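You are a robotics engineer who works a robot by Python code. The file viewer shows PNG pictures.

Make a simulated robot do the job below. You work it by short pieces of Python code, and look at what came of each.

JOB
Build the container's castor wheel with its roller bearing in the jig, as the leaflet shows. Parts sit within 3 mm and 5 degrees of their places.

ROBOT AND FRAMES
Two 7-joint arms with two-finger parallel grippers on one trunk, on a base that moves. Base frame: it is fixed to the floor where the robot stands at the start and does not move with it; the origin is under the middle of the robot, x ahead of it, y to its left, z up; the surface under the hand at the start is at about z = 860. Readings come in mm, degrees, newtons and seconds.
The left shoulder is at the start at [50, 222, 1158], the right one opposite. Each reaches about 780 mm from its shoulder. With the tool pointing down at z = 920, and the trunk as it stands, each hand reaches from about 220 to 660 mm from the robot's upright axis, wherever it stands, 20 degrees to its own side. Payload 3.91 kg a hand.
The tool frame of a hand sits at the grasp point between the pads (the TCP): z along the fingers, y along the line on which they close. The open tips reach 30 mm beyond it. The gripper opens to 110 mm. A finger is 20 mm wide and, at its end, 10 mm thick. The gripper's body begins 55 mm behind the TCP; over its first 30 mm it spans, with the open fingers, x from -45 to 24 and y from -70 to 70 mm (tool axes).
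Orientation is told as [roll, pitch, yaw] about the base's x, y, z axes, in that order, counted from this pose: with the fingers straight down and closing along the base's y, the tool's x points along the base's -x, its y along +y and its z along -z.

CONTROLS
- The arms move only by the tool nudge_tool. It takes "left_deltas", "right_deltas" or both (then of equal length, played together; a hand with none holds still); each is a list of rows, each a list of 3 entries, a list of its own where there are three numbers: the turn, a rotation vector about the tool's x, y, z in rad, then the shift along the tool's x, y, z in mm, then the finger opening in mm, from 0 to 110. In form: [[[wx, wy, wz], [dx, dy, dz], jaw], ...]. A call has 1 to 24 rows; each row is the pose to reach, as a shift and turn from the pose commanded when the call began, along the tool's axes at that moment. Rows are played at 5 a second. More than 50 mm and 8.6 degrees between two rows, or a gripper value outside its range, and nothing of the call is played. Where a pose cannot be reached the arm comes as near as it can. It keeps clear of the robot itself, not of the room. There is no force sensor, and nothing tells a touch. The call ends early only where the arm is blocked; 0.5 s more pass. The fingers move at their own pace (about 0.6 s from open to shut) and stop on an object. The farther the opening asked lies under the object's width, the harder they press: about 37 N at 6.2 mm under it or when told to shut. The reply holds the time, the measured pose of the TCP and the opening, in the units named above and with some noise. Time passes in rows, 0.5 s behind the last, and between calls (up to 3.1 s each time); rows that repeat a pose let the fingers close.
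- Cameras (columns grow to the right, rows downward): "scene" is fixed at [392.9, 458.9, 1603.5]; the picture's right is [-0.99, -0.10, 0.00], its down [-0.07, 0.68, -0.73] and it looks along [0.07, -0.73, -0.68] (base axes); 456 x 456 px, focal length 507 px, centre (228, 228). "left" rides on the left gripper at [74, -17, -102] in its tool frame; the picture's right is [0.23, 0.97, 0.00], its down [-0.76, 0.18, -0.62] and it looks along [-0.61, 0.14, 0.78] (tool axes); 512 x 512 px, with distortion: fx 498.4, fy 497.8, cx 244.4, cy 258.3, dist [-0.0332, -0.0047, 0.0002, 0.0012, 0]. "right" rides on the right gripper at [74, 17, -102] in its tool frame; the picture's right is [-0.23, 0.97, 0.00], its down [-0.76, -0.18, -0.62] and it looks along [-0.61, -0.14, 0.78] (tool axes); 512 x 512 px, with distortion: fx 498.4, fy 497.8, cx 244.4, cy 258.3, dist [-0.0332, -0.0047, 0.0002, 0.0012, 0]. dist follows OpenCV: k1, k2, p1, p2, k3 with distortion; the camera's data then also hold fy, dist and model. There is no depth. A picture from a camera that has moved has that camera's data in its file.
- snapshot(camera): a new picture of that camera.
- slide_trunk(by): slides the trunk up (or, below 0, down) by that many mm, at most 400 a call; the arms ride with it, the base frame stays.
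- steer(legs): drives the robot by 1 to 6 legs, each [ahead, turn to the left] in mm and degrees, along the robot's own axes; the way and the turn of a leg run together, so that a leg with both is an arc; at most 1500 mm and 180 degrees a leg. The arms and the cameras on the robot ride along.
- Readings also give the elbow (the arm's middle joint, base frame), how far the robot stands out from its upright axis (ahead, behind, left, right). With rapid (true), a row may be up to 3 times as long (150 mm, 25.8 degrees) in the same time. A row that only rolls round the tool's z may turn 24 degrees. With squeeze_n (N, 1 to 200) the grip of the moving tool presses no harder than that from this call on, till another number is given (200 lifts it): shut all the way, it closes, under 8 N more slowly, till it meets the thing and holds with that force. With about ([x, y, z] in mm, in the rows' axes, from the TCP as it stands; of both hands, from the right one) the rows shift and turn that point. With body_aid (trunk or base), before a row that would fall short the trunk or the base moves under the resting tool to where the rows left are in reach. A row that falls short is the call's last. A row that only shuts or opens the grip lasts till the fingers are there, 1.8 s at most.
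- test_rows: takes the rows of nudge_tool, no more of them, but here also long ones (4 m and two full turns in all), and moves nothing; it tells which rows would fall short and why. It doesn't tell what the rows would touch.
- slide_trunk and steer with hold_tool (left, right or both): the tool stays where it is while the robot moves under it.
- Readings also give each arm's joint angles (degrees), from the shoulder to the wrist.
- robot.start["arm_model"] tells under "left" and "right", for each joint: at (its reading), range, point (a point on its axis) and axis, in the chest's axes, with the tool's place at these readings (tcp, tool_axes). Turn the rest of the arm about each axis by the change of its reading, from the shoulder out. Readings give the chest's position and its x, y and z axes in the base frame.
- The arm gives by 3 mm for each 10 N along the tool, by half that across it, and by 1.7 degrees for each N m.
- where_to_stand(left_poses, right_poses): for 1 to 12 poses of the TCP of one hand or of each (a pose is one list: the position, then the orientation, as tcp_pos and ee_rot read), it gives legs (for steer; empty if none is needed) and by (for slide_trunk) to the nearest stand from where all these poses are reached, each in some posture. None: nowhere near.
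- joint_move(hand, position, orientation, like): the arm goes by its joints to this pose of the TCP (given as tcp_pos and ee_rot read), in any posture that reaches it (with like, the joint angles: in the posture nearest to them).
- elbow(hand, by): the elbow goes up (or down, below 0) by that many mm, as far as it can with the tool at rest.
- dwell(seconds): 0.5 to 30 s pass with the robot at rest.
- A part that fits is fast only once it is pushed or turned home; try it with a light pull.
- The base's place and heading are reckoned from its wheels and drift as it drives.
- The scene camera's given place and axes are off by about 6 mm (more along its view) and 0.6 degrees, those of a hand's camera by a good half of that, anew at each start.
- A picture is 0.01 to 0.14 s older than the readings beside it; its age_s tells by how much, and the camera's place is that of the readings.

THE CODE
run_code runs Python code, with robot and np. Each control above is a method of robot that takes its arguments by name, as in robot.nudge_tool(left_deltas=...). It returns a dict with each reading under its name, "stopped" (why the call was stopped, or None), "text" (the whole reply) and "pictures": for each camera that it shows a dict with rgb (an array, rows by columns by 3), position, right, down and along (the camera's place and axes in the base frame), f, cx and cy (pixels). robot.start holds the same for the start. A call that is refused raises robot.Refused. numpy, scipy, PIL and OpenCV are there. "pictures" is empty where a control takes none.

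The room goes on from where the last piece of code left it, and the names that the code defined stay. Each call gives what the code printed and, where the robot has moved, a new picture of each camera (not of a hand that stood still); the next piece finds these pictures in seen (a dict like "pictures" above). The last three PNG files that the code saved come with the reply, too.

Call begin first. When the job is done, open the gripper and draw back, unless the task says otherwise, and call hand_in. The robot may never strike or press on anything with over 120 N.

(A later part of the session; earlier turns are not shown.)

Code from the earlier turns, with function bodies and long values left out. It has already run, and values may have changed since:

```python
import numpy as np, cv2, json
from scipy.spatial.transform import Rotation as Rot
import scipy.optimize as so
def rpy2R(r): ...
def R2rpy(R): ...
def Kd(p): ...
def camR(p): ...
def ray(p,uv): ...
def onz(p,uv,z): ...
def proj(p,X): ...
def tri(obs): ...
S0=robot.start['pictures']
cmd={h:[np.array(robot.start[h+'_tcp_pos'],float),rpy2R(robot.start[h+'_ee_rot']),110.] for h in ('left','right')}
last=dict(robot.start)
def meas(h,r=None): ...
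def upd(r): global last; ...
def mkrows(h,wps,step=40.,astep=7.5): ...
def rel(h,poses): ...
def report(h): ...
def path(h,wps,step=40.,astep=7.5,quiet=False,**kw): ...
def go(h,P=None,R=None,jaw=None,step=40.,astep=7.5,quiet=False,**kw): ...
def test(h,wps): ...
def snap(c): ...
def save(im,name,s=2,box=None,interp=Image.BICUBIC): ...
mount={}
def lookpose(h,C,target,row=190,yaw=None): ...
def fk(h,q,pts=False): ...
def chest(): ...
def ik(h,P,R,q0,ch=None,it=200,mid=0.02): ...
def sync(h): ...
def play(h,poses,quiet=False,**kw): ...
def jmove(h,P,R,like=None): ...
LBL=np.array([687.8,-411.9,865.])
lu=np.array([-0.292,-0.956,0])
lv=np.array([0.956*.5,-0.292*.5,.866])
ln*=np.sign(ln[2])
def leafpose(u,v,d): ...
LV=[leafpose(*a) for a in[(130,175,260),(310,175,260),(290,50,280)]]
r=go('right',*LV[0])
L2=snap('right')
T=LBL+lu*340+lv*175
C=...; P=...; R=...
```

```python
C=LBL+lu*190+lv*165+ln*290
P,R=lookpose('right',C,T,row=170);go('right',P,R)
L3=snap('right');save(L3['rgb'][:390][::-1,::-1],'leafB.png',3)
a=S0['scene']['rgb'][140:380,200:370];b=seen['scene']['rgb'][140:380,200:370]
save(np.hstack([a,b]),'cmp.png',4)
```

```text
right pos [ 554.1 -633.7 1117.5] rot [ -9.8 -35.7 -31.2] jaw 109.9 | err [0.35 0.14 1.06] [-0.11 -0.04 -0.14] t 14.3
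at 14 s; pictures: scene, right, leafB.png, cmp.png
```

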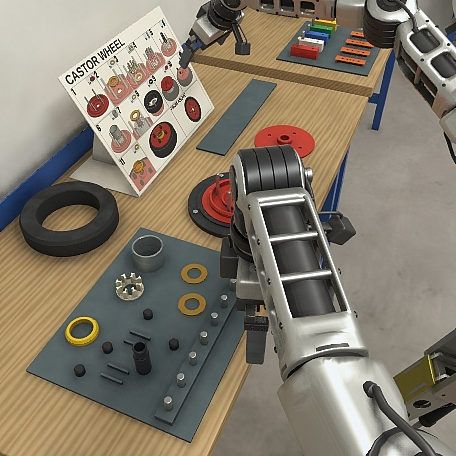

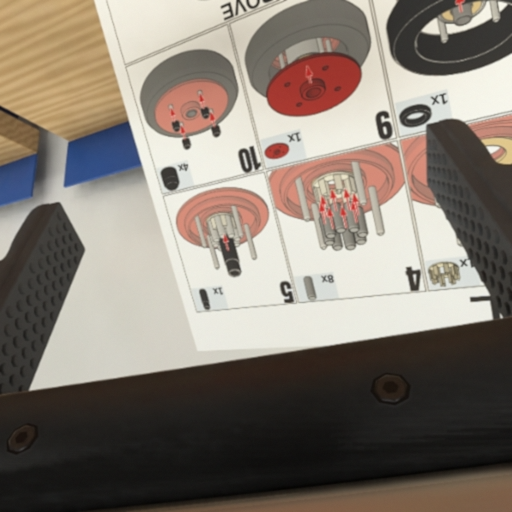

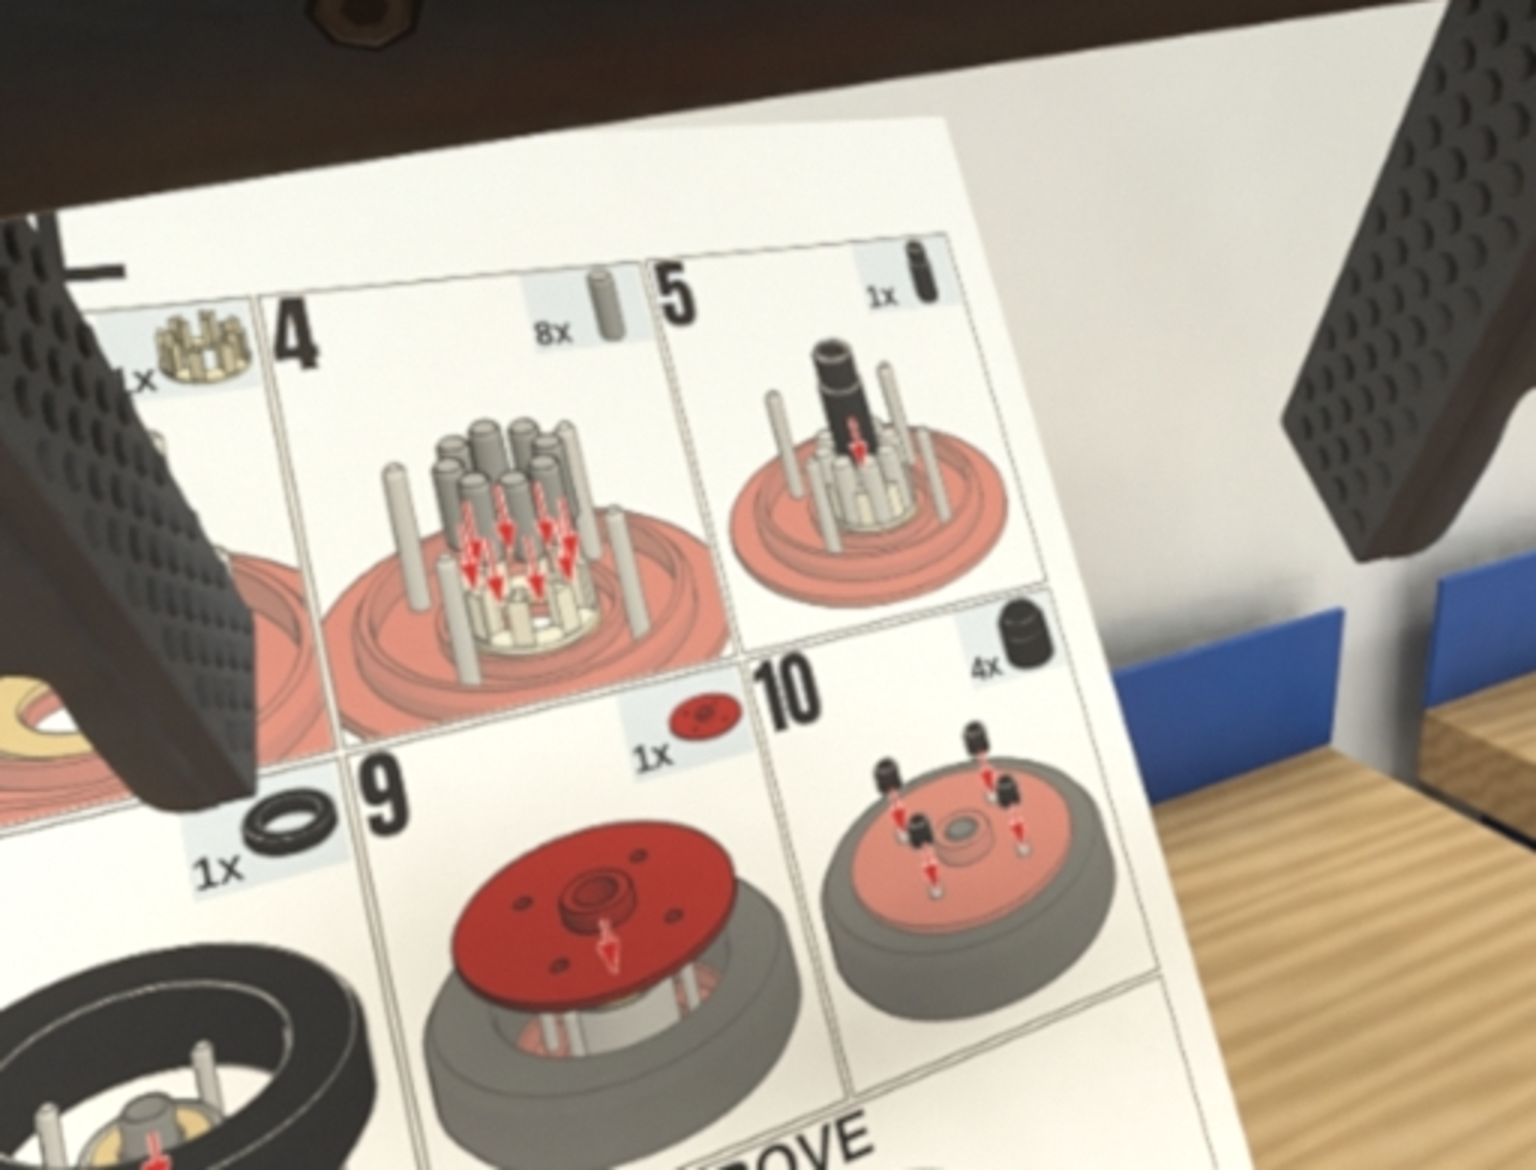

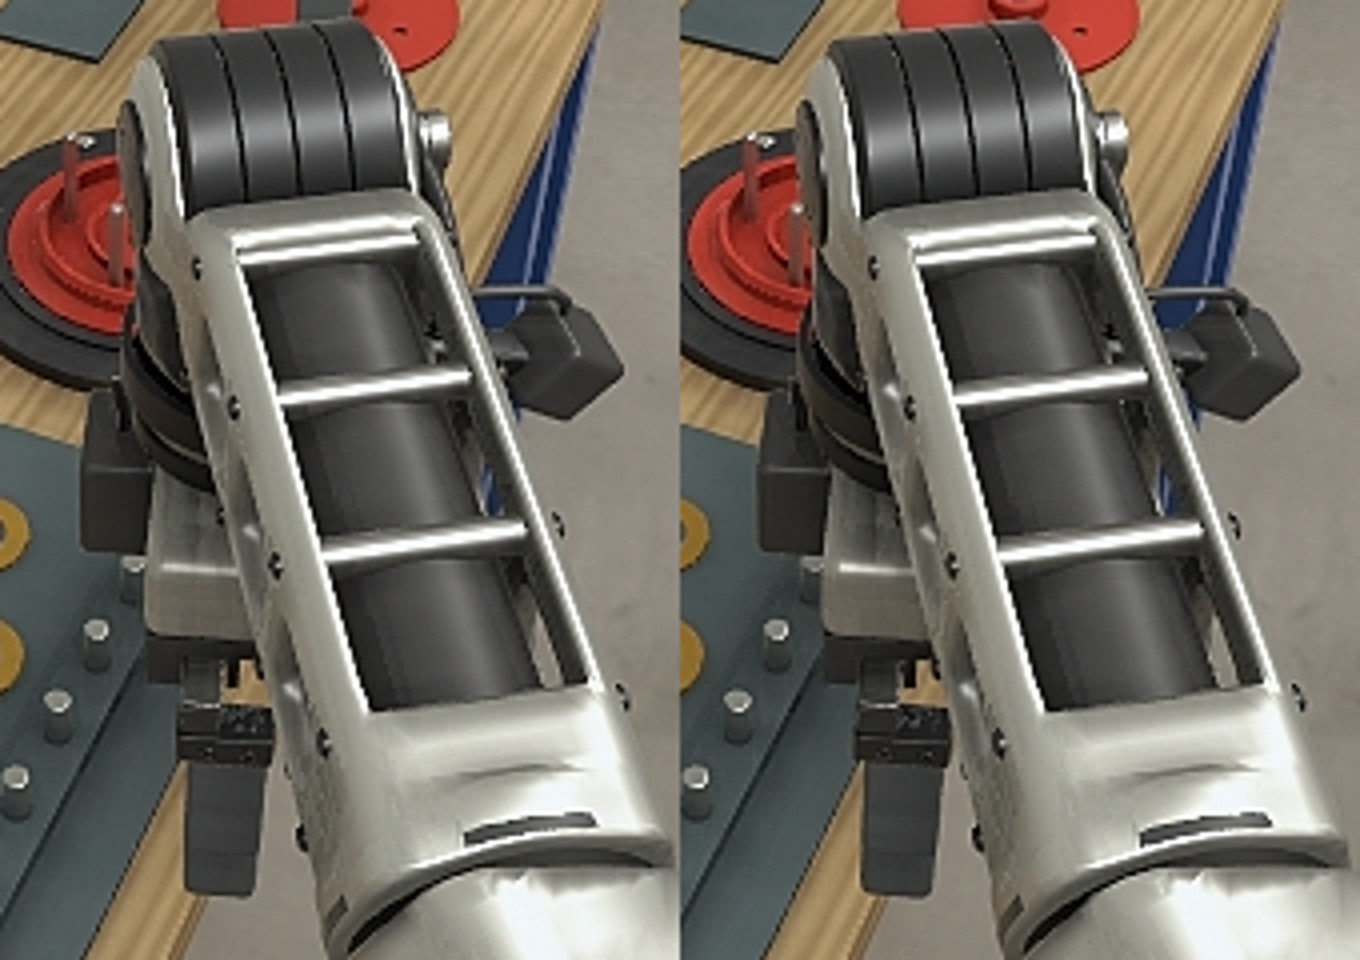

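```python
go('right',[380,-430,1120],rpy2R([0,0,0]))
print(last['right_joint angles'],last['right_elbow'])
t=test('right',[([270,-400,1120],rpy2R([0,0,100]))])
if 'every' in t['text']:
    go('right',[270,-400,1120],rpy2R([0,0,100]));print(last['right_joint angles'],last['right_elbow'])
```

```text
right pos [ 379.8 -432.1 1119. ] rot [-0.2 -0.2  0.1] jaw 109.9 | err [-0.2 -2.1 -1. ] [-0.2 -0.2  0.1] t 16.1
[-19.6, 110.0, 32.9, 96.8, 110.3, -99.0, 17.3] [103.6, -497.5, 1257.3]
every row is in reach
right pos [ 268.5 -401.1 1118.3] rot [  0.1   0.1 100. ] jaw 109.9 | err [-1.5 -1.1 -1.7] [-0.12  0.08 -0.  ] t 19.5
[40.5, 105.8, -15.7, 121.6, 114.4, -104.9, -72.9] [13.6, -511.8, 1228.3]
at 20 s; pictures: scene, right
```

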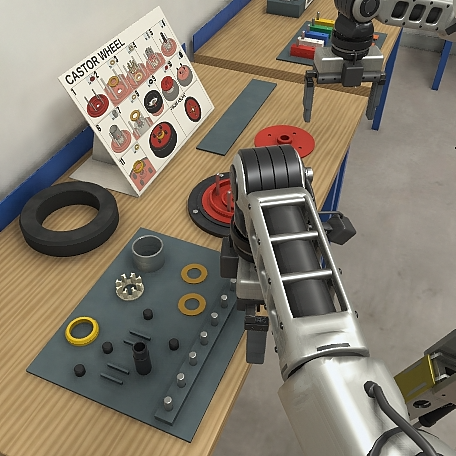

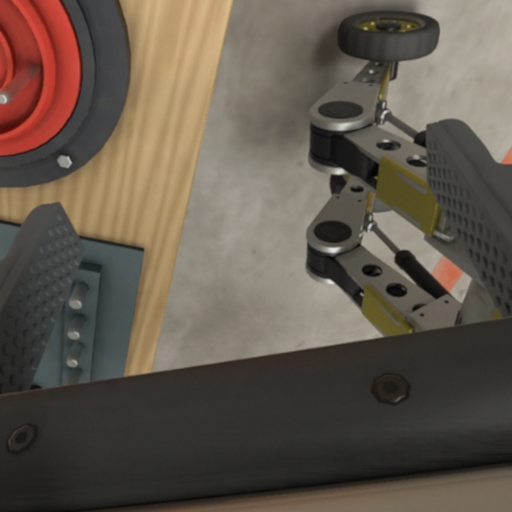

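```python
p=seen['right']
for z in(300,400,500,600):
    print(z,onz(p,(341,110),z),onz(p,(333,232),z))
print('wheel',onz(p,(388,28),80))
print('edge',onz(p,(232,2),860),onz(p,(152,370),860))
P,R=lookpose('right',np.array([330,-480,1180.]),[100,0,900],row=170);print(P,R2rpy(R));t=test('right',[(P,R)])
if 'every' in t['text']: go('right',P,R)
```

```text
300 [ 95.39 -96.92 300.  ] [ 93.78 190.9  300.  ]
400 [ 113.66 -137.95  400.  ] [112.22 118.65 400.  ]
500 [ 131.92 -178.97  500.  ] [130.66  46.41 500.  ]
600 [ 150.19 -220.    600.  ] [149.1  -25.84 600.  ]
wheel [ -34.03 -187.13   80.  ]
edge [ 274.84 -405.27  860.  ] [390.1  -31.64 860.  ]
[ 278.18 -372.07 1137.16] [ -8.68 -32.64 131.25]
every row is in reach
right pos [ 277.8 -371.8 1136.9] rot [ -8.7 -32.9 131.4] jaw 109.9 | err [-0.38  0.27 -0.26] [0.21 0.16 0.14] t 21.2
at 21 s; pictures: scene, right
```

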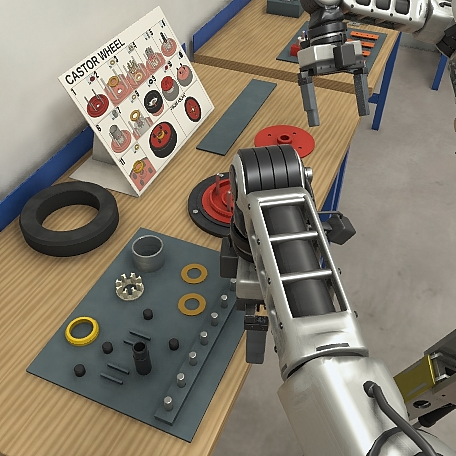

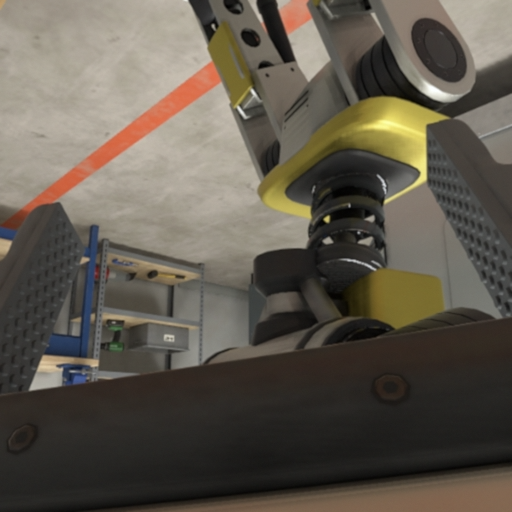

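```python
p=seen['right']
for z in(820,850,880,910):
    print(z,[onz(p,uv,z)[:2] for uv in[(348,178),(260,190),(300,150),(365,100),(430,108)]])
th=np.radians(-17);Ta=np.array([np.cos(th),np.sin(th),0]);Tl=np.array([-np.sin(th),np.cos(th),0])
def TW(a,l,z): return Ta*a+Tl*l+np.array([0,0,z])
def pose6(a,l,z,yaw=-17): return [float(x) for x in TW(a,l,z)]+[0,0,yaw]
r=robot.where_to_stand(left_poses=[pose6(559,-245,900),pose6(559,-245,1000),pose6(450,240,900),pose6(680,240,900),pose6(790,-57,900),pose6(790,-57,980)],right_poses=[pose6(540,-535,900),pose6(559,-245,980)])
print(r['text'])
```

```text
820 [array([-124.42,   87.11]), array([-20.03, 187.04]), array([-10.46,  46.16]), array([-17.77, -88.18]), array([ -99.24, -110.62])]
850 [array([-86.36,  39.49]), array([  9.29, 131.05]), array([18.05,  1.97]), array([  11.36, -121.12]), array([ -63.29, -141.68])]
880 [array([-48.3 ,  -8.13]), array([38.6 , 75.06]), array([ 46.56, -42.23]), array([  40.48, -154.06]), array([ -27.34, -172.74])]
910 [array([-10.24, -55.76]), array([67.92, 19.07]), array([ 75.08, -86.42]), array([  69.61, -187.  ]), array([   8.61, -203.81])]
legs: [[0.0, -63.4], [335.4, 0.0], [0.0, 33.4]]
by: 0.0
at 21 s; pictures: scene
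```

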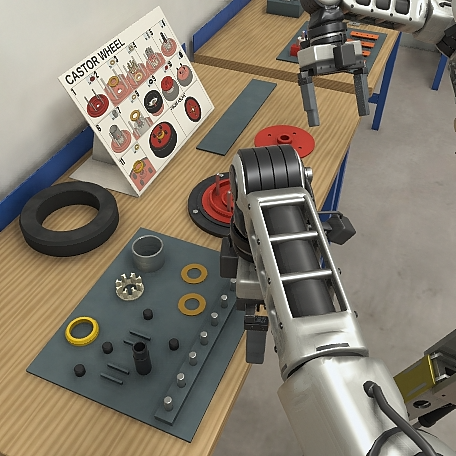

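```python
go('right',[330,-330,1120],rpy2R([0,0,0]));print(last['right_joint angles'],last['right_elbow'])
go('left',[380,230,1130],rpy2R([0,0,0]));print(last['left_joint angles'],last['left_elbow'])
q=np.array(last['left_joint angles']);q2=q.copy();q2[4]+=180;q2[5]*=-1;q2[6]+=180;print(q2)
try: r=jmove('left',cmd['left'][0],cmd['left'][1],q2)
except robot.Refused as e: print(e)
```

```text
right pos [ 329.9 -329.7 1119.8] rot [-0.4  0.2 -0.1] jaw 109.9 | err [-0.1  0.3 -0.2] [-0.4  0.2 -0.1] t 25.2
[0.0, 132.1, 8.5, 117.8, 131.0, -77.8, 26.4] [71.5, -438.7, 1356.8]
left pos [ 379.5  229.5 1131.9] rot [-0.2 -0.1  0. ] jaw 110.3 | err [-0.5 -0.5  1.9] [-0.2 -0.1 -0. ] t 26.4
[113.6, 55.1, -86.4, 110.3, -68.6, 106.2, -121.3] [223.5, 453.9, 1232.6]
[ 113.6   55.1  -86.4  110.3  111.4 -106.2   58.7]
left pos [ 380.5  230.2 1130.5] rot [-0.1  0.  -0.1] jaw 110.3 | err [0.5 0.2 0.5] [-0.1  0.  -0.1] t 32.1
[118.4, 55.1, -92.5, 110.4, 112.7, -103.5, 57.5] [216.5, 454.1, 1244.2] None
at 32 s; pictures: scene, right, left
```

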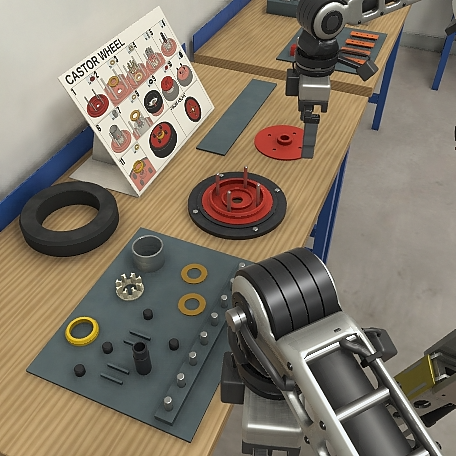

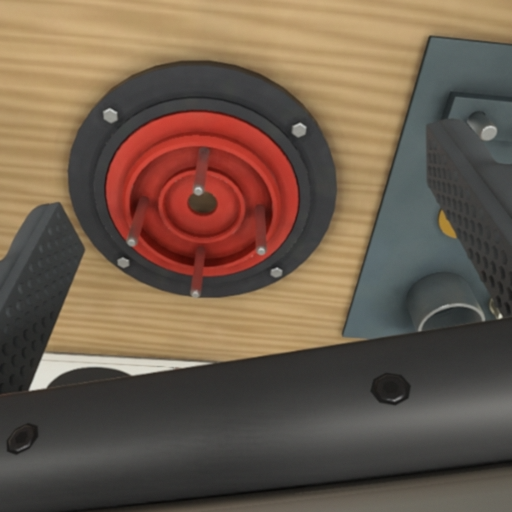

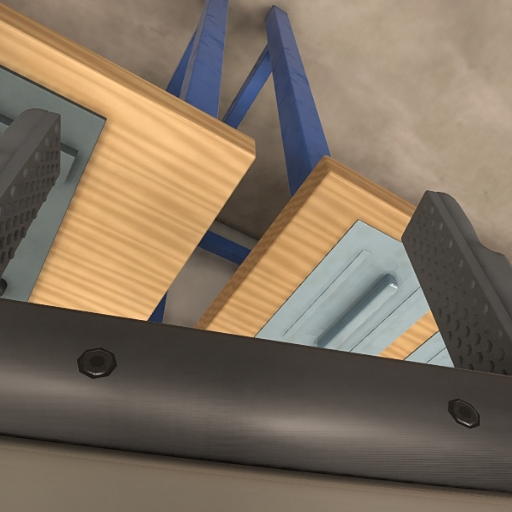

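```python
SC0=seen['scene']
tgt=TW(120,-160,0);d=np.hypot(*tgt[:2]);hd=np.degrees(np.arctan2(tgt[1],tgt[0]));print(tgt,d,hd)
r=upd(robot.steer(legs=[[0,float(hd)],[float(d),0],[0,float(-17-hd)]]));print(r['text'])
sync('left');sync('right')
```

```text
[  67.98 -188.09    0.  ] 200.0 -70.13010235415598
t: 39.2
left_tcp_pos: [496.6, -63.0, 1130.3]
left_ee_rot: [0.0, -0.3, -15.0]
left_gripper_width: 110.3
left_joint angles: [118.3, 55.2, -92.3, 110.4, 112.6, -103.5, 57.4]
left_elbow: [393.5, 195.1, 1244.9]
right_tcp_pos: [305.5, -590.9, 1119.1]
right_ee_rot: [-0.1, -0.1, -14.6]
right_gripper_width: 109.9
right_joint angles: [0.2, 131.9, 8.4, 117.8, 131.0, -77.9, 26.2]
right_elbow: [23.9, -633.3, 1358.7]
trunk travel left (down, up): [-399.0, 83.0]
robot x, y, heading: [69.8, -188.5, -14.7]
stands out: [426.0, 293.0, 517.0, 516.0]
chest position: [70.6, -187.7, 1156.4]
chest axes: [[0.9668, -0.2556, 0.0001], [0.2556, 0.9668, 0.0003], [-0.0002, -0.0002, 1.0]]
at 39 s; pictures: scene, right, left
```

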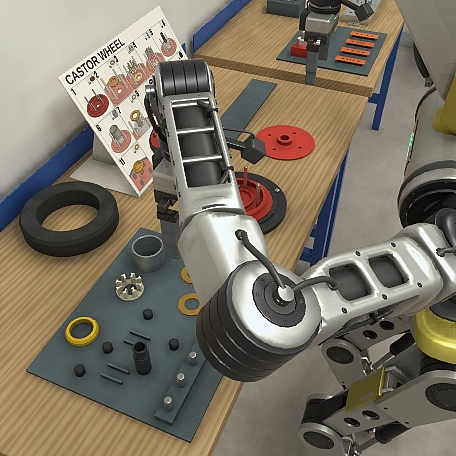

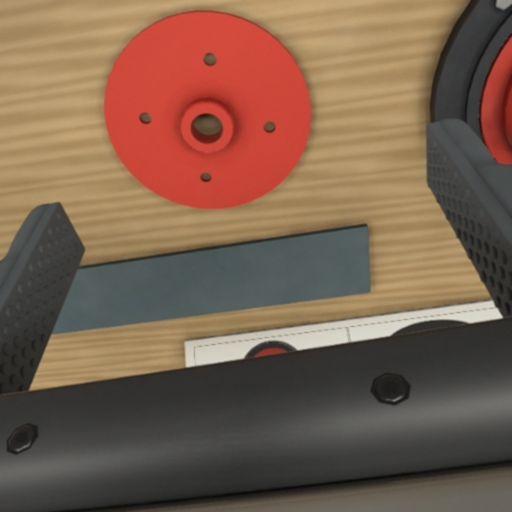

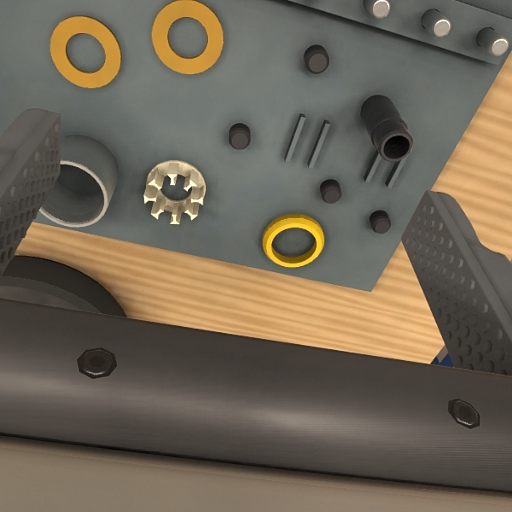

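```python
DB=[]
def shot(h,tag='',settle=True):
    if settle: upd(robot.dwell(seconds=0.5))
    p=snap(h); P,R=meas(h)
    d=dict(p);d.update(h=h,P=P,R=R,tag=tag,jaw=last[h+'_gripper_width'],q=np.array(last[h+'_joint angles']),n=len(DB))
    DB.append(d);return d
def aimpose(h,T,rpy,dist,uv=(244,170)):
    R=rpy2R(rpy);Rc=R@mount[h][1];v=np.array([(uv[0]-244.4)/498,(uv[1]-258.3)/498,1]);v=Rc@v/np.linalg.norm(v)
    C=np.array(T)-v*dist;return C-R@mount[h][0],R
def tipz(P,R): return min((P+R@np.array([x,y,30]))[2] for x in(-10,10) for y in(-65,65))
p=seen['left']
print('w',onz(p,(85,51),868),onz(p,(188,37),868),'cage',onz(p,(176,188),870))
T=onz(p,(150,90),868);print(T)
views=[aimpose('left',T,r,d) for r,d in[([0,0,-28],300),([0,20,-28],270),([0,10,-80],280),([0,5,-120],280),([15,5,-60],280),([0,5,30],280),([-15,10,0],280)]]
for P,R in views: print(P,tipz(P,R))
t=test('left',views)
```

```text
w [ 522.05 -178.37  868.  ] [ 515.4  -104.27  868.  ] cage [ 635.2  -126.22  870.  ]
[ 551.89 -136.2   868.  ]
[ 486.87 -118.89 1029.61] 999.609458027443
[ 544.29 -145.77 1012.73] 981.1238376522044
[ 533.73 -108.56 1019.61] 988.3317187197067
[ 562.29  -92.01 1016.39] 985.6312287786685
[ 486.56 -122.89 1008.12] 961.6265616523522
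[ 520.79 -169.27 1016.39] 985.6312287786685
[ 521.25 -111.56 1018.12] 971.2734251119524
every row is in reach
at 39 s; pictures: scene
```

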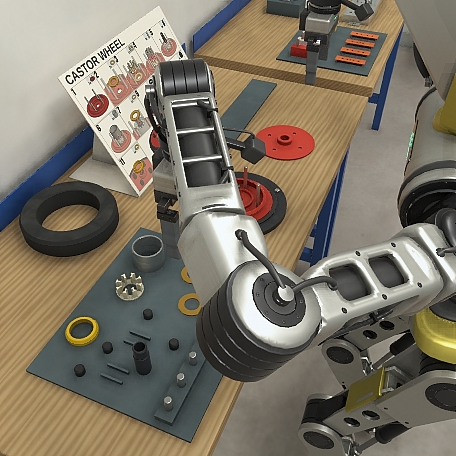

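```python
views[4]=aimpose('left',T,[15,5,-60],300)
def mosaic(ims,name,cols=3,s=1,rows=390):
    ims=[(i['rgb'] if isinstance(i,dict) else i)[:rows] for i in ims]
    while len(ims)%cols: ims.append(np.zeros_like(ims[0]))
    save(np.vstack([np.hstack(ims[i:i+cols]) for i in range(0,len(ims),cols)]),name,s)
for P,R in views:
    go('left',P,R);d=shot('left','mat');print(d['q'],last['left_elbow'])
mosaic(DB,'m.png')
```

```text
left pos [ 486.9 -117.8 1029. ] rot [ -0.1  -0.2 -28. ] jaw 110.3 | err [ 0.03  1.09 -0.61] [-0.18 -0.13 -0.  ] t 40.8
[106.5  48.6 -97.3 116.4 101.9 -89.6  53.9] [430.1, 164.0, 1214.6]
left pos [ 543.7 -145.6 1011.4] rot [ -0.1  20.  -28. ] jaw 110.3 | err [-0.59  0.17 -1.33] [-0.08  0.04  0.03] t 42.8
[ 100.3   30.8  -99.4   82.4  111.7 -102.9   38.6] [464.3, 78.1, 1204.2]
left pos [ 534.3 -107.3 1019.7] rot [  0.2  10.2 -80.2] jaw 110.3 | err [0.57 1.26 0.09] [ 0.23 -0.16 -0.24] t 45.4
[103.3  41.3 -97.7 102.2  98.9 -99.2  -5.2] [448.8, 133.3, 1210.6]
left pos [ 563.8  -90.8 1015.7] rot [  -0.1    4.9 -120.3] jaw 110.3 | err [ 1.51  1.21 -0.69] [-0.04  0.14 -0.29] t 47.4
[101.   47.  -95.3 101.8  94.1 -94.4 -51. ] [434.9, 159.0, 1197.0]
left pos [ 477.  -119.  1023.3] rot [ 15.    4.9 -60. ] jaw 110.3 | err [ 0.1   0.42 -1.99] [-0.09 -0.05  0.  ] t 50.3
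[105.1  41.5 -97.  121.9  91.5 -99.1  33. ] [443.9, 133.1, 1217.4]
left pos [ 521.  -169.2 1016.6] rot [ 0.   5.3 30.2] jaw 110.3 | err [0.21 0.07 0.21] [-0.15  0.26  0.2 ] t 53.7
[100.8  38.5 -95.1 101.2 103.6 -88.4 107.1] [452.9, 114.9, 1204.0]
left pos [ 520.8 -110.4 1018.5] rot [-15.1  10.   -0.3] jaw 110.3 | err [-0.45  1.16  0.38] [-0.1   0.   -0.28] t 55.7
[ 95.9  54.8 -89.8 105.2 109.8 -84.4  66.3] [416.7, 191.1, 1178.5]
at 56 s; pictures: scene, left, m.png
```

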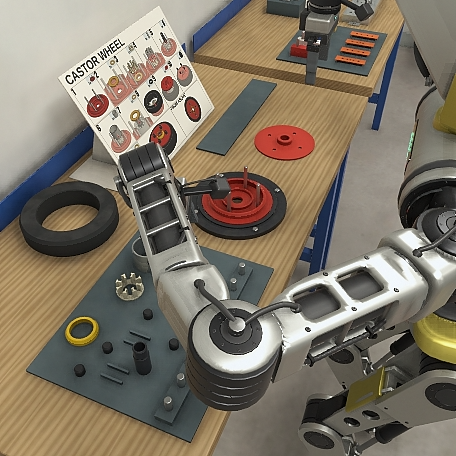

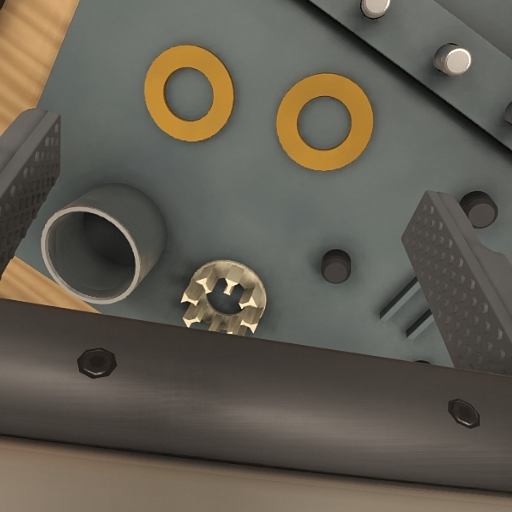

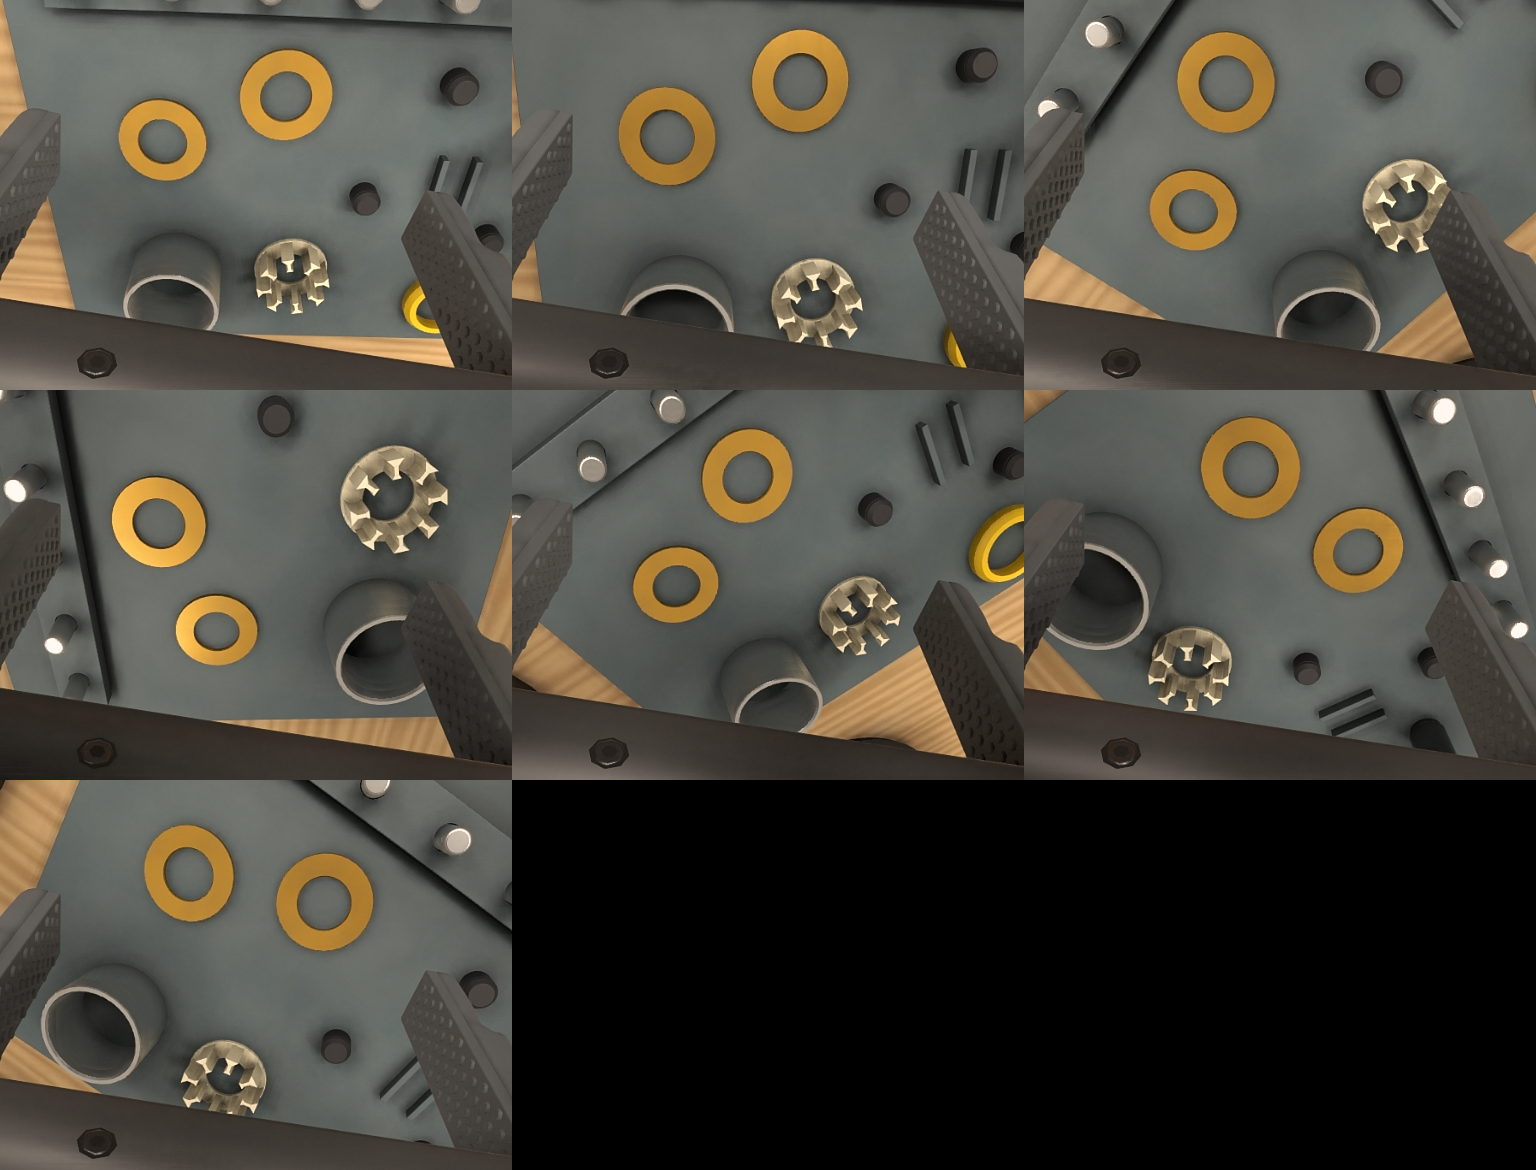

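```python
for d in DB: print(d['R'].T@(d['position']-d['P']),np.degrees(Rot.from_matrix(mount['left'][1].T@d['R'].T@camR(d)).as_rotvec()),d['age_s'])
from scipy.ndimage import map_coordinates,gaussian_filter1d
HE={'left':np.zeros(6),'right':np.zeros(6)}  # correction in camera frame: t(mm), rotvec(deg)
def cc(d,he=None):
    he=HE[d['h']] if he is None else he
    Rc=camR(d);p=dict(d);p['position']=np.array(d['position'])+Rc@he[:3];R=Rc@Rot.from_rotvec(np.radians(he[3:6])).as_matrix()
    p['right'],p['down'],p['along']=R.T;return p
def circ(c,r,ang=None,n=72):
    a=np.linspace(0,2*np.pi,n,endpoint=False) if ang is None else np.asarray(ang)
    return np.array(c,float)+r*np.c_[np.cos(a),np.sin(a),0*a]
def edges(p,c,r,ch,sign,w=5,n=72,minc=4,ang=None):
    # subpixel edge points near the projected circle; sign +1: channel rises outward
    a=np.linspace(0,2*np.pi,n,endpoint=False) if ang is None else np.asarray(ang)
    u=proj(p,circ(c,r,a));t=proj(p,circ(c,r,a+1e-3))-u;nr=np.c_[t[:,1],-t[:,0]];nr/=np.linalg.norm(nr,axis=1,keepdims=True)
    nr*=np.sign(((proj(p,circ(c,r*1.01,a))-u)*nr).sum(1))[:,None]
    s=np.arange(-w-2,w+2.01,0.25);out=[];oa=[]
    for k in range(len(a)):
        tt=np.array([-nr[k,1],nr[k,0]])
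        v=0
        q=u[k]+s[:,None]*nr[k]
        if q.min()<1 or q.max()>ch.shape[0]-2: continue
        for o in(-.7,0,.7): v=v+map_coordinates(ch,[q[:,1]+o*tt[1],q[:,0]+o*tt[0]],order=1)/3
        g=gaussian_filter1d(v,2.5,order=1)*4
        g=np.abs(g) if sign==0 else g*sign
        i=8+np.argmax(g[8:-8])
        if g[i]<minc or i in(8,len(s)-9):continue
        dd=0.5*(g[i-1]-g[i+1])/(g[i-1]-2*g[i]+g[i+1]-1e-9)
        out.append(u[k]+(s[i]+dd*.25)*nr[k]);oa.append(a[k])
    return np.array(out).reshape(-1,2),np.array(oa)
def cres(p,uv,c,r):
    X=onz(p,uv,c[2]);return np.hypot(X[:,0]-c[0],X[:,1]-c[1])-r
def yel(d): 
    f=d['rgb'].astype(float);return f[...,0]-f[...,2]
def gray(d): return d['rgb'].astype(float).mean(2)
W0=[np.array([522.05,-178.4,868]),np.array([515.4,-104.3,868])]
obs=[]
for d in DB[:7]:
    m=(yel(d)>60).astype(np.uint8);n,lab,st,ce=cv2.connectedComponentsWithStats(m)
    for k,w in enumerate(W0):
        i=1+np.argmin(np.linalg.norm(ce[1:]-proj(d,w),axis=1)+1e3*(st[1:,4]<1500));c=onz(d,ce[i],868)
        ys,xs=np.nonzero(lab==i);X=onz(d,np.c_[xs,ys],868);rr=np.hypot(*(X[:,:2]-X[:,:2].mean(0)).T)
        c=X.mean(0);ro,ri=np.percentile(rr,99),np.percentile(rr,1)
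        print(d['n'],k,c,ro,ri)
        obs.append((d,k,0,edges(d,c,ro,yel(d),-1)[0]));obs.append((d,k,1,edges(d,c,ri,yel(d),1)[0]))
```

```text
[  73.41  -18.22 -100.73] [-0.02 -0.04 -0.01] 0.113
[  73.98  -17.02 -101.28] [-0.    0.02 -0.03] 0.112
[  70.65  -17.93 -102.99] [-0.12  0.07 -0.06] 0.094
[  73.6   -16.24 -102.43] [-0.09 -0.04  0.08] 0.093
[  75.32  -17.75 -101.87] [-0.    0.02 -0.02] 0.092
[  72.78  -18.04 -101.29] [ 0.05  0.09 -0.01] 0.107
[  72.7   -19.03 -100.31] [ 0.01 -0.08 -0.12] 0.123
0 0 [ 520.52 -176.89  868.  ] 25.804373712443113 12.86259553446459
0 1 [ 513.   -103.95  868.  ] 25.68544251719743 12.99491917693026
1 0 [ 520.63 -175.58  868.  ] 25.068550872773585 13.507630077579122
1 1 [ 512.96 -102.77  868.  ] 25.1031810712247 13.364135519499488
2 0 [ 522.36 -176.74  868.  ] 25.463832482183598 13.356494485608009
2 1 [ 514.83 -103.52  868.  ] 25.443671597323437 13.35265689731982
3 0 [ 523.51 -174.12  868.  ] 25.514333138418955 13.021599262571854
3 1 [ 516.11 -101.42  868.  ] 25.56872361579925 13.179327260087309
4 0 [ 519.69 -173.97  868.  ] 25.634836890247993 13.04954509913746
4 1 [ 512.07 -101.    868.  ] 25.642733738037204 13.02255418408249
5 0 [ 522.33 -177.66  868.  ] 25.4128105468288 13.18468928762588
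5 1 [ 514.85 -105.01  868.  ] 25.412249760159774 13.152472908723238
6 0 [ 521.22 -177.54  868.  ] 25.33162645730573 13.398737585060967
6 1 [ 513.59 -104.71  868.  ] 25.229951446625705 13.388453973049078
at 56 s; pictures: none, as the robot has not moved
```

```python
for h,sg in(('left',1),('right',-1)):
    al=np.array([-74*0.0,0,0])
Mn={}
Mn['left']=Rot.from_matrix([d['R'].T@camR(d) for d in DB[:7]]).mean().as_matrix();Mn['right']=mount['right'][1]
def cc(d,he=None,src='tcp'):
    he=HE[d['h']] if he is None else he
    if src=='tcp': Rc=d['R']@Mn[d['h']];o=d['P']+d['R']@mount[d['h']][0]
    elif src=='cam': Rc=camR(d);o=np.array(d['position'])
    elif src=='fk':
        P,R=fk(d['h'],d['q']);c,Rch=d.get('chest',chest());P=Rch@P+c;R=Rch@R;Rc=d['R']@Mn[d['h']];o=P+R@mount[d['h']][0]
    p=dict(d);p['position']=o+Rc@he[:3];R=Rc@Rot.from_rotvec(np.radians(he[3:6])).as_matrix()
    p['right'],p['down'],p['along']=R.T;return p
for src in('tcp','cam','fk'):
    def f(x):
        out=[]
        for d,k,j,uv in obs:
            out.append(cres(cc(d,x[:6],src),uv,[x[6+2*k],x[7+2*k],x[10]],x[11+j]))
        return np.concatenate(out+[x[:3]/10,x[3:6]/1])
    s=so.least_squares(f,np.r_[np.zeros(6),W0[0][:2],W0[1][:2],868,25,13])
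    print(src,s.x,np.sqrt(np.mean(s.fun**2)))
    for d,k,j,uv in obs:
        if j==0:
            X=onz(cc(d,s.x[:6],src),uv,s.x[10]);A=np.c_[2*X[:,:2],np.ones(len(X))];c=np.linalg.lstsq(A,(X[:,:2]**2).sum(1),rcond=None)[0]
            print('  ',d['n'],k,c[:2]-s.x[6+2*k:8+2*k],round(np.sqrt(c[2]+c[0]**2+c[1]**2),2),end='' if k==0 else '\n')
```

```text
tcp [  -5.17   -0.69   34.38    1.06    1.46   -1.24  527.6  -171.66  518.94 -107.22  866.4    21.97   12.12] 0.5350124546270704
   0 0 [ 0.45 -0.88] 22.2   0 1 [0.49 0.  ] 22.23
   1 0 [-0.3  -0.53] 21.74   1 1 [-0.2  -0.77] 21.9
   2 0 [0.13 1.14] 21.82   2 1 [0.28 0.73] 21.95
   3 0 [0.09 0.42] 21.64   3 1 [-0.21 -0.46] 21.79
   4 0 [ 0.36 -0.78] 22.08   4 1 [ 0.19 -0.41] 22.13
   5 0 [0.3  0.11] 22.0   5 1 [0.16 0.14] 21.95
   6 0 [-0.79  0.41] 22.0   6 1 [-0.42  0.74] 22.02
cam [  -4.62    9.92  -50.8    -0.16    1.16   -1.44  519.19 -184.51  507.61  -98.95  869.99   29.17   16.09] 0.777370583179618
   0 0 [ 0.22 -0.17] 29.06   0 1 [ 0.21 -0.66] 28.94
   1 0 [-0.48  0.36] 29.26   1 1 [-0.45  0.88] 29.3
   2 0 [ 0.44 -2.02] 29.34   2 1 [ 0.52 -1.63] 29.23
   3 0 [ 0.44 -0.14] 29.21   3 1 [ 0.57 -0.01] 29.18
   4 0 [-0.87  1.51] 29.1   4 1 [-1.09  1.08] 28.92
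   5 0 [0.63 0.43] 29.17   5 1 [0.63 0.42] 29.19
   6 0 [-0.01 -0.21] 29.17   6 1 [ 0.02 -0.16] 29.14
fk [  -2.69   -0.27    8.61    0.16    0.6     0.15  524.81 -173.42  517.33 -102.32  867.53   24.15   13.32] 0.36678596857330054
   0 0 [ 0.73 -0.46] 24.28   0 1 [ 0.75 -0.13] 24.29
   1 0 [-0.09 -0.15] 24.15   1 1 [-0.08  0.1 ] 24.21
   2 0 [ 0.18 -0.52] 24.24   2 1 [ 0.27 -0.31] 24.24
   3 0 [ 0.2  -0.03] 24.08   3 1 [ 0.03 -0.19] 24.09
   4 0 [-0.55  0.84] 24.02   4 1 [-0.56  0.38] 24.03
   5 0 [0.09 0.18] 24.1   5 1 [0.07 0.12] 24.14
   6 0 [-0.28 -0.03] 24.13   6 1 [-0.13 -0.02] 24.15
at 56 s; pictures: none, as the robot has not moved
```

```python
for d,(P,R) in zip(DB,views): d['cP']=P;d['cR']=R;d['chest']=chest()
for i in range(6):
    upd(robot.dwell(seconds=0.5));p=snap('left');P,R=meas('left')
    print(last['left_tcp_pos'],last['left_ee_rot'],last['left_joint angles'],last['chest position'],R.T@(p['position']-P))
def shot(h,tag='',settle=True):
    if settle: upd(robot.dwell(seconds=0.5))
    p=snap(h); P,R=meas(h)
    d=dict(p);d.update(h=h,P=P,R=R,tag=tag,jaw=last[h+'_gripper_width'],q=np.array(last[h+'_joint angles']),n=len(DB),cP=cmd[h][0].copy(),cR=cmd[h][1].copy(),chest=chest())
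    DB.append(d);return d
T=np.array([519,-138,868.])
views2=[aimpose('left',T,r,d,uv) for r,d,uv in[([0,0,-28],430,(200,80)),([0,0,-28],430,(270,250)),([0,0,-28],230,(235,130)),([0,0,-28],330,(330,70)),([0,0,-28],330,(150,70)),([0,-15,-28],330,(240,150))]]
for P,R in views2: print(P,tipz(P,R))
t=test('left',views2)
```

```text
[520.7, -110.5, 1018.4] [-14.9, 10.1, -0.1] [95.9, 54.8, -89.8, 105.2, 109.8, -84.4, 66.4] [71.9, -187.1, 1158.4] [  72.7   -19.03 -100.31]
[520.7, -110.5, 1018.4] [-14.9, 10.1, -0.1] [95.9, 54.8, -89.8, 105.2, 109.8, -84.4, 66.4] [71.9, -187.1, 1158.4] [  72.7   -19.03 -100.31]
[520.7, -110.5, 1018.4] [-14.8, 10.1, -0.1] [95.9, 54.8, -89.8, 105.2, 109.8, -84.4, 66.4] [71.9, -187.1, 1158.4] [  72.68  -18.83 -100.25]
[520.7, -110.5, 1018.4] [-14.8, 10.1, -0.1] [95.9, 54.8, -89.8, 105.2, 109.8, -84.4, 66.4] [71.9, -187.1, 1158.4] [  72.68  -18.83 -100.25]
[520.7, -110.5, 1018.4] [-14.9, 10.1, -0.1] [95.9, 54.8, -89.8, 105.2, 109.8, -84.4, 66.4] [71.9, -187.1, 1158.4] [  72.68  -19.   -100.21]
[520.7, -110.5, 1018.4] [-14.9, 10.1, -0.1] [95.9, 54.8, -89.8, 105.2, 109.8, -84.4, 66.4] [71.9, -187.1, 1158.4] [  72.68  -19.   -100.21]
[ 467.63  -87.3  1171.45] 1141.4528339808162
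[ 333.36 -111.73 1106.18] 1076.1786255707584
[ 502.58 -129.5   975.88] 945.879710737833
[ 482.34 -182.64 1076.14] 1046.1368385128173
[ 510.82  -76.39 1075.26] 1045.2608662102634
[ 409.54  -94.94 1037.35] 1005.7875938129872
every row is in reach
at 59 s; pictures: scene
```

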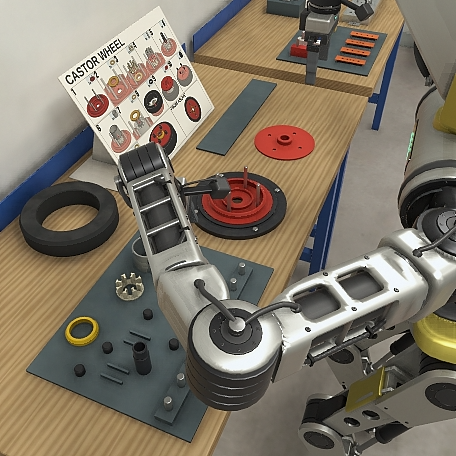

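```python
for P,R in views2:
    go('left',P,R);d=shot('left','mat');print(d['chest'][0],last['trunk travel left (down, up)'])
def washobs(ds):
  obs=[]
  for d in ds:
    m=(yel(d)>60).astype(np.uint8);n,lab,st,ce=cv2.connectedComponentsWithStats(m)
    for k,w in enumerate(W0):
        i=1+np.argmin(np.linalg.norm(ce[1:]-proj(d,w),axis=1)+1e3*(st[1:,4]<600))
        ys,xs=np.nonzero(lab==i);X=onz(d,np.c_[xs,ys],868);c=X.mean(0)
        obs.append((d,k,0,edges(d,c,25.2,yel(d),-1,w=4)[0]));obs.append((d,k,1,edges(d,c,13.5,yel(d),1,w=4)[0]))
  return obs
obs=washobs(DB)
CH=(np.mean([d['chest'][0] for d in DB[6:]],0),chest()[1]);print(CH)
def toolpose(d,src):
    if src=='tcp': return d['P'],d['R']
    if src=='cmd': return d['cP'],d['cR']
    if src=='fk':
        P,R=fk(d['h'],d['q']);return CH[1]@P+CH[0],CH[1]@R
def cc(d,he=None,src='cmd'):
    he=HE[d['h']] if he is None else he
    P,R=toolpose(d,src);Rc=R@Mn[d['h']];o=P+R@mount[d['h']][0]
    p=dict(d);p['position']=o+Rc@he[:3];R=Rc@Rot.from_rotvec(np.radians(he[3:6])).as_matrix()
    p['right'],p['down'],p['along']=R.T;return p
def cfit(X):
    A=np.c_[2*X[:,:2],np.ones(len(X))];c=np.linalg.lstsq(A,(X[:,:2]**2).sum(1),rcond=None)[0];return c[:2],np.sqrt(c[2]+c[0]**2+c[1]**2)
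for src in('tcp','cmd','fk'):
    def f(x):
        out=[]
        for d,k,j,uv in obs:
            out.append(cres(cc(d,x[:6],src),uv,[x[6+2*k],x[7+2*k],x[10]],x[11+j])*25/x[11])
        return np.concatenate(out+[x[:3]/3,x[3:6]/.3])
    s=so.least_squares(f,np.r_[np.zeros(6),W0[0][:2],W0[1][:2],868,25,13])
    print(src,s.x,np.sqrt(np.mean(s.fun**2)))
    for d,k,j,uv in obs:
        if j==0:
            c,r=cfit(onz(cc(d,s.x[:6],src),uv,s.x[10]))
            print('  ',d['n'],k,c-s.x[6+2*k:8+2*k],round(r,2),end='' if k==0 else '\n')
mosaic(DB[7:],'m.png')
```

```text
left pos [ 467.5  -85.5 1170.9] rot [ -0.2  -0.2 -28.1] jaw 110.3 | err [-0.13  1.8  -0.55] [-0.27 -0.08 -0.1 ] t 60.7
[  71.9 -187.  1158.5] [-399.0, 83.0]
left pos [ 333.9 -110.1 1105.2] rot [ -0.2  -0.1 -27.8] jaw 110.3 | err [ 0.54  1.63 -0.98] [-0.22  0.01  0.2 ] t 62.5
[  71.9 -187.1 1159.3] [-399.0, 83.0]
left pos [ 501.1 -130.9  975.4] rot [ -0.1   0.1 -28. ] jaw 110.3 | err [-1.48 -1.4  -0.48] [-0.04  0.14  0.  ] t 64.6
[  71.2 -187.5 1155.5] [-399.0, 83.0]
left pos [ 483.4 -182.1 1075.7] rot [  0.   0. -28.] jaw 110.3 | err [ 1.06  0.54 -0.44] [ 0. -0. -0.] t 66.2
[  70.5 -188.3 1157.9] [-399.0, 83.0]
left pos [ 508.9  -76.7 1076.9] rot [ -0.2  -0.1 -28. ] jaw 110.3 | err [-1.92 -0.31  1.64] [-0.22  0.01 -0.  ] t 67.8
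[  71.8 -188.  1156.7] [-399.0, 83.0]
left pos [ 411.1  -96.6 1038.1] rot [ -0.2 -15.3 -27.7] jaw 110.3 | err [ 1.56 -1.66  0.75] [-0.31 -0.18  0.25] t 69.3
[  71.8 -187.9 1156.7] [-399.0, 83.0]
(array([  71.57, -187.56, 1157.57]), array([[ 0.97,  0.26,  0.  ],
       [-0.26,  0.97,  0.  ],
       [ 0.  ,  0.  ,  1.  ]]))
tcp [   0.22    1.87   -3.13   -0.07   -0.06    0.47  522.48 -175.62  515.47 -101.94  869.82   25.06   13.75] 0.6310861044934598
   0 0 [ 0.3  -0.44] 25.12   0 1 [ 0.27 -0.2 ] 25.07
   1 0 [ 0.04 -0.45] 24.94   1 1 [ 0.01 -0.54] 24.9
   2 0 [0.25 1.29] 24.99   2 1 [0.42 1.18] 24.94
   3 0 [0.34 0.5 ] 24.85   3 1 [0.29 0.04] 24.86
   4 0 [-0.33 -0.77] 24.97   4 1 [-0.35 -0.9 ] 24.94
   5 0 [-0.17  0.03] 24.99   5 1 [-0.14 -0.05] 25.0
   6 0 [-0.82  1.55] 25.02   6 1 [-0.83  1.56] 24.97
   7 0 [-0.21  0.21] 25.06   7 1 [-0.07  0.37] 25.04
   8 0 [0.03 0.31] 25.07   8 1 [-0.25  0.3 ] 25.06
   9 0 [-0.08 -0.56] 25.05   9 1 [-0.02 -0.51] 24.99
   10 0 [0.53 0.14] 25.01   10 1 [0.64 0.14] 24.99
   11 0 [ 0.11 -1.1 ] 25.13   11 1 [ 0.24 -0.76] 25.09
   12 0 [ 0.91 -1.2 ] 25.2   12 1 [ 0.85 -0.91] 25.16
cmd [  -0.8     0.51   -2.51    0.04    0.07    0.6   521.8  -175.95  514.94 -101.9   867.16   25.21   13.82] 0.6576542230699353
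   0 0 [-0.01 -0.89] 25.2   0 1 [ 0.   -0.67] 25.22
   1 0 [-0.09 -0.14] 25.18   1 1 [-0.18  0.19] 25.19
   2 0 [-0.8   0.43] 25.12   2 1 [-0.93  0.31] 25.04
   3 0 [-0.17 -0.1 ] 25.02   3 1 [-0.46 -0.39] 25.01
   4 0 [ 0.68 -0.58] 25.22   4 1 [ 0.59 -0.32] 25.24
   5 0 [ 0.03 -0.13] 25.09   5 1 [ 0.12 -0.13] 25.15
   6 0 [-0.24 -0.84] 25.15   6 1 [-0.47 -0.82] 25.1
   7 0 [0.23 0.35] 25.12   7 1 [0.27 0.32] 25.16
   8 0 [ 0.32 -0.7 ] 25.18   8 1 [ 0.58 -0.71] 25.24
   9 0 [1.59 0.88] 25.17   9 1 [1.61 1.01] 25.17
   10 0 [-0.36  0.08] 25.17   10 1 [-0.33  0.24] 25.18
   11 0 [1.19 0.09] 25.05   11 1 [ 1.28 -0.17] 25.04
   12 0 [-1.21  1.15] 25.15   12 1 [-0.82  0.94] 25.2
fk [  -1.08    0.67   -5.79   -0.2     0.22    0.41  522.65 -175.41  515.35 -100.99  868.6    25.33   13.89] 0.526878866548892
   0 0 [ 0.44 -0.16] 25.35   0 1 [ 0.38 -0.07] 25.31
   1 0 [ 0.09 -0.21] 25.32   1 1 [0.02 0.1 ] 25.31
   2 0 [ 0.26 -0.6 ] 25.42   2 1 [ 0.29 -0.23] 25.34
   3 0 [ 0.13 -0.23] 25.3   3 1 [ 0.15 -0.12] 25.25
   4 0 [-1.52  1.27] 25.05   4 1 [-1.45  0.56] 25.02
   5 0 [-0.51 -0.2 ] 25.18   5 1 [-0.39 -0.32] 25.24
   6 0 [-0.17  0.1 ] 25.25   6 1 [-0.1   0.04] 25.23
   7 0 [0.68 0.37] 25.2   7 1 [0.53 0.09] 25.19
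   8 0 [-0.38  0.02] 25.21   8 1 [-0.34 -0.39] 25.23
   9 0 [ 0.99 -0.37] 25.54   9 1 [0.86 0.39] 25.53
   10 0 [0.17 0.4 ] 25.24   10 1 [0.2  0.26] 25.24
   11 0 [ 0.11 -0.79] 25.36   11 1 [ 0.12 -0.62] 25.32
   12 0 [ 0.77 -0.06] 25.44   12 1 [0.8  0.12] 25.43
at 70 s; pictures: scene, left, m.png
```

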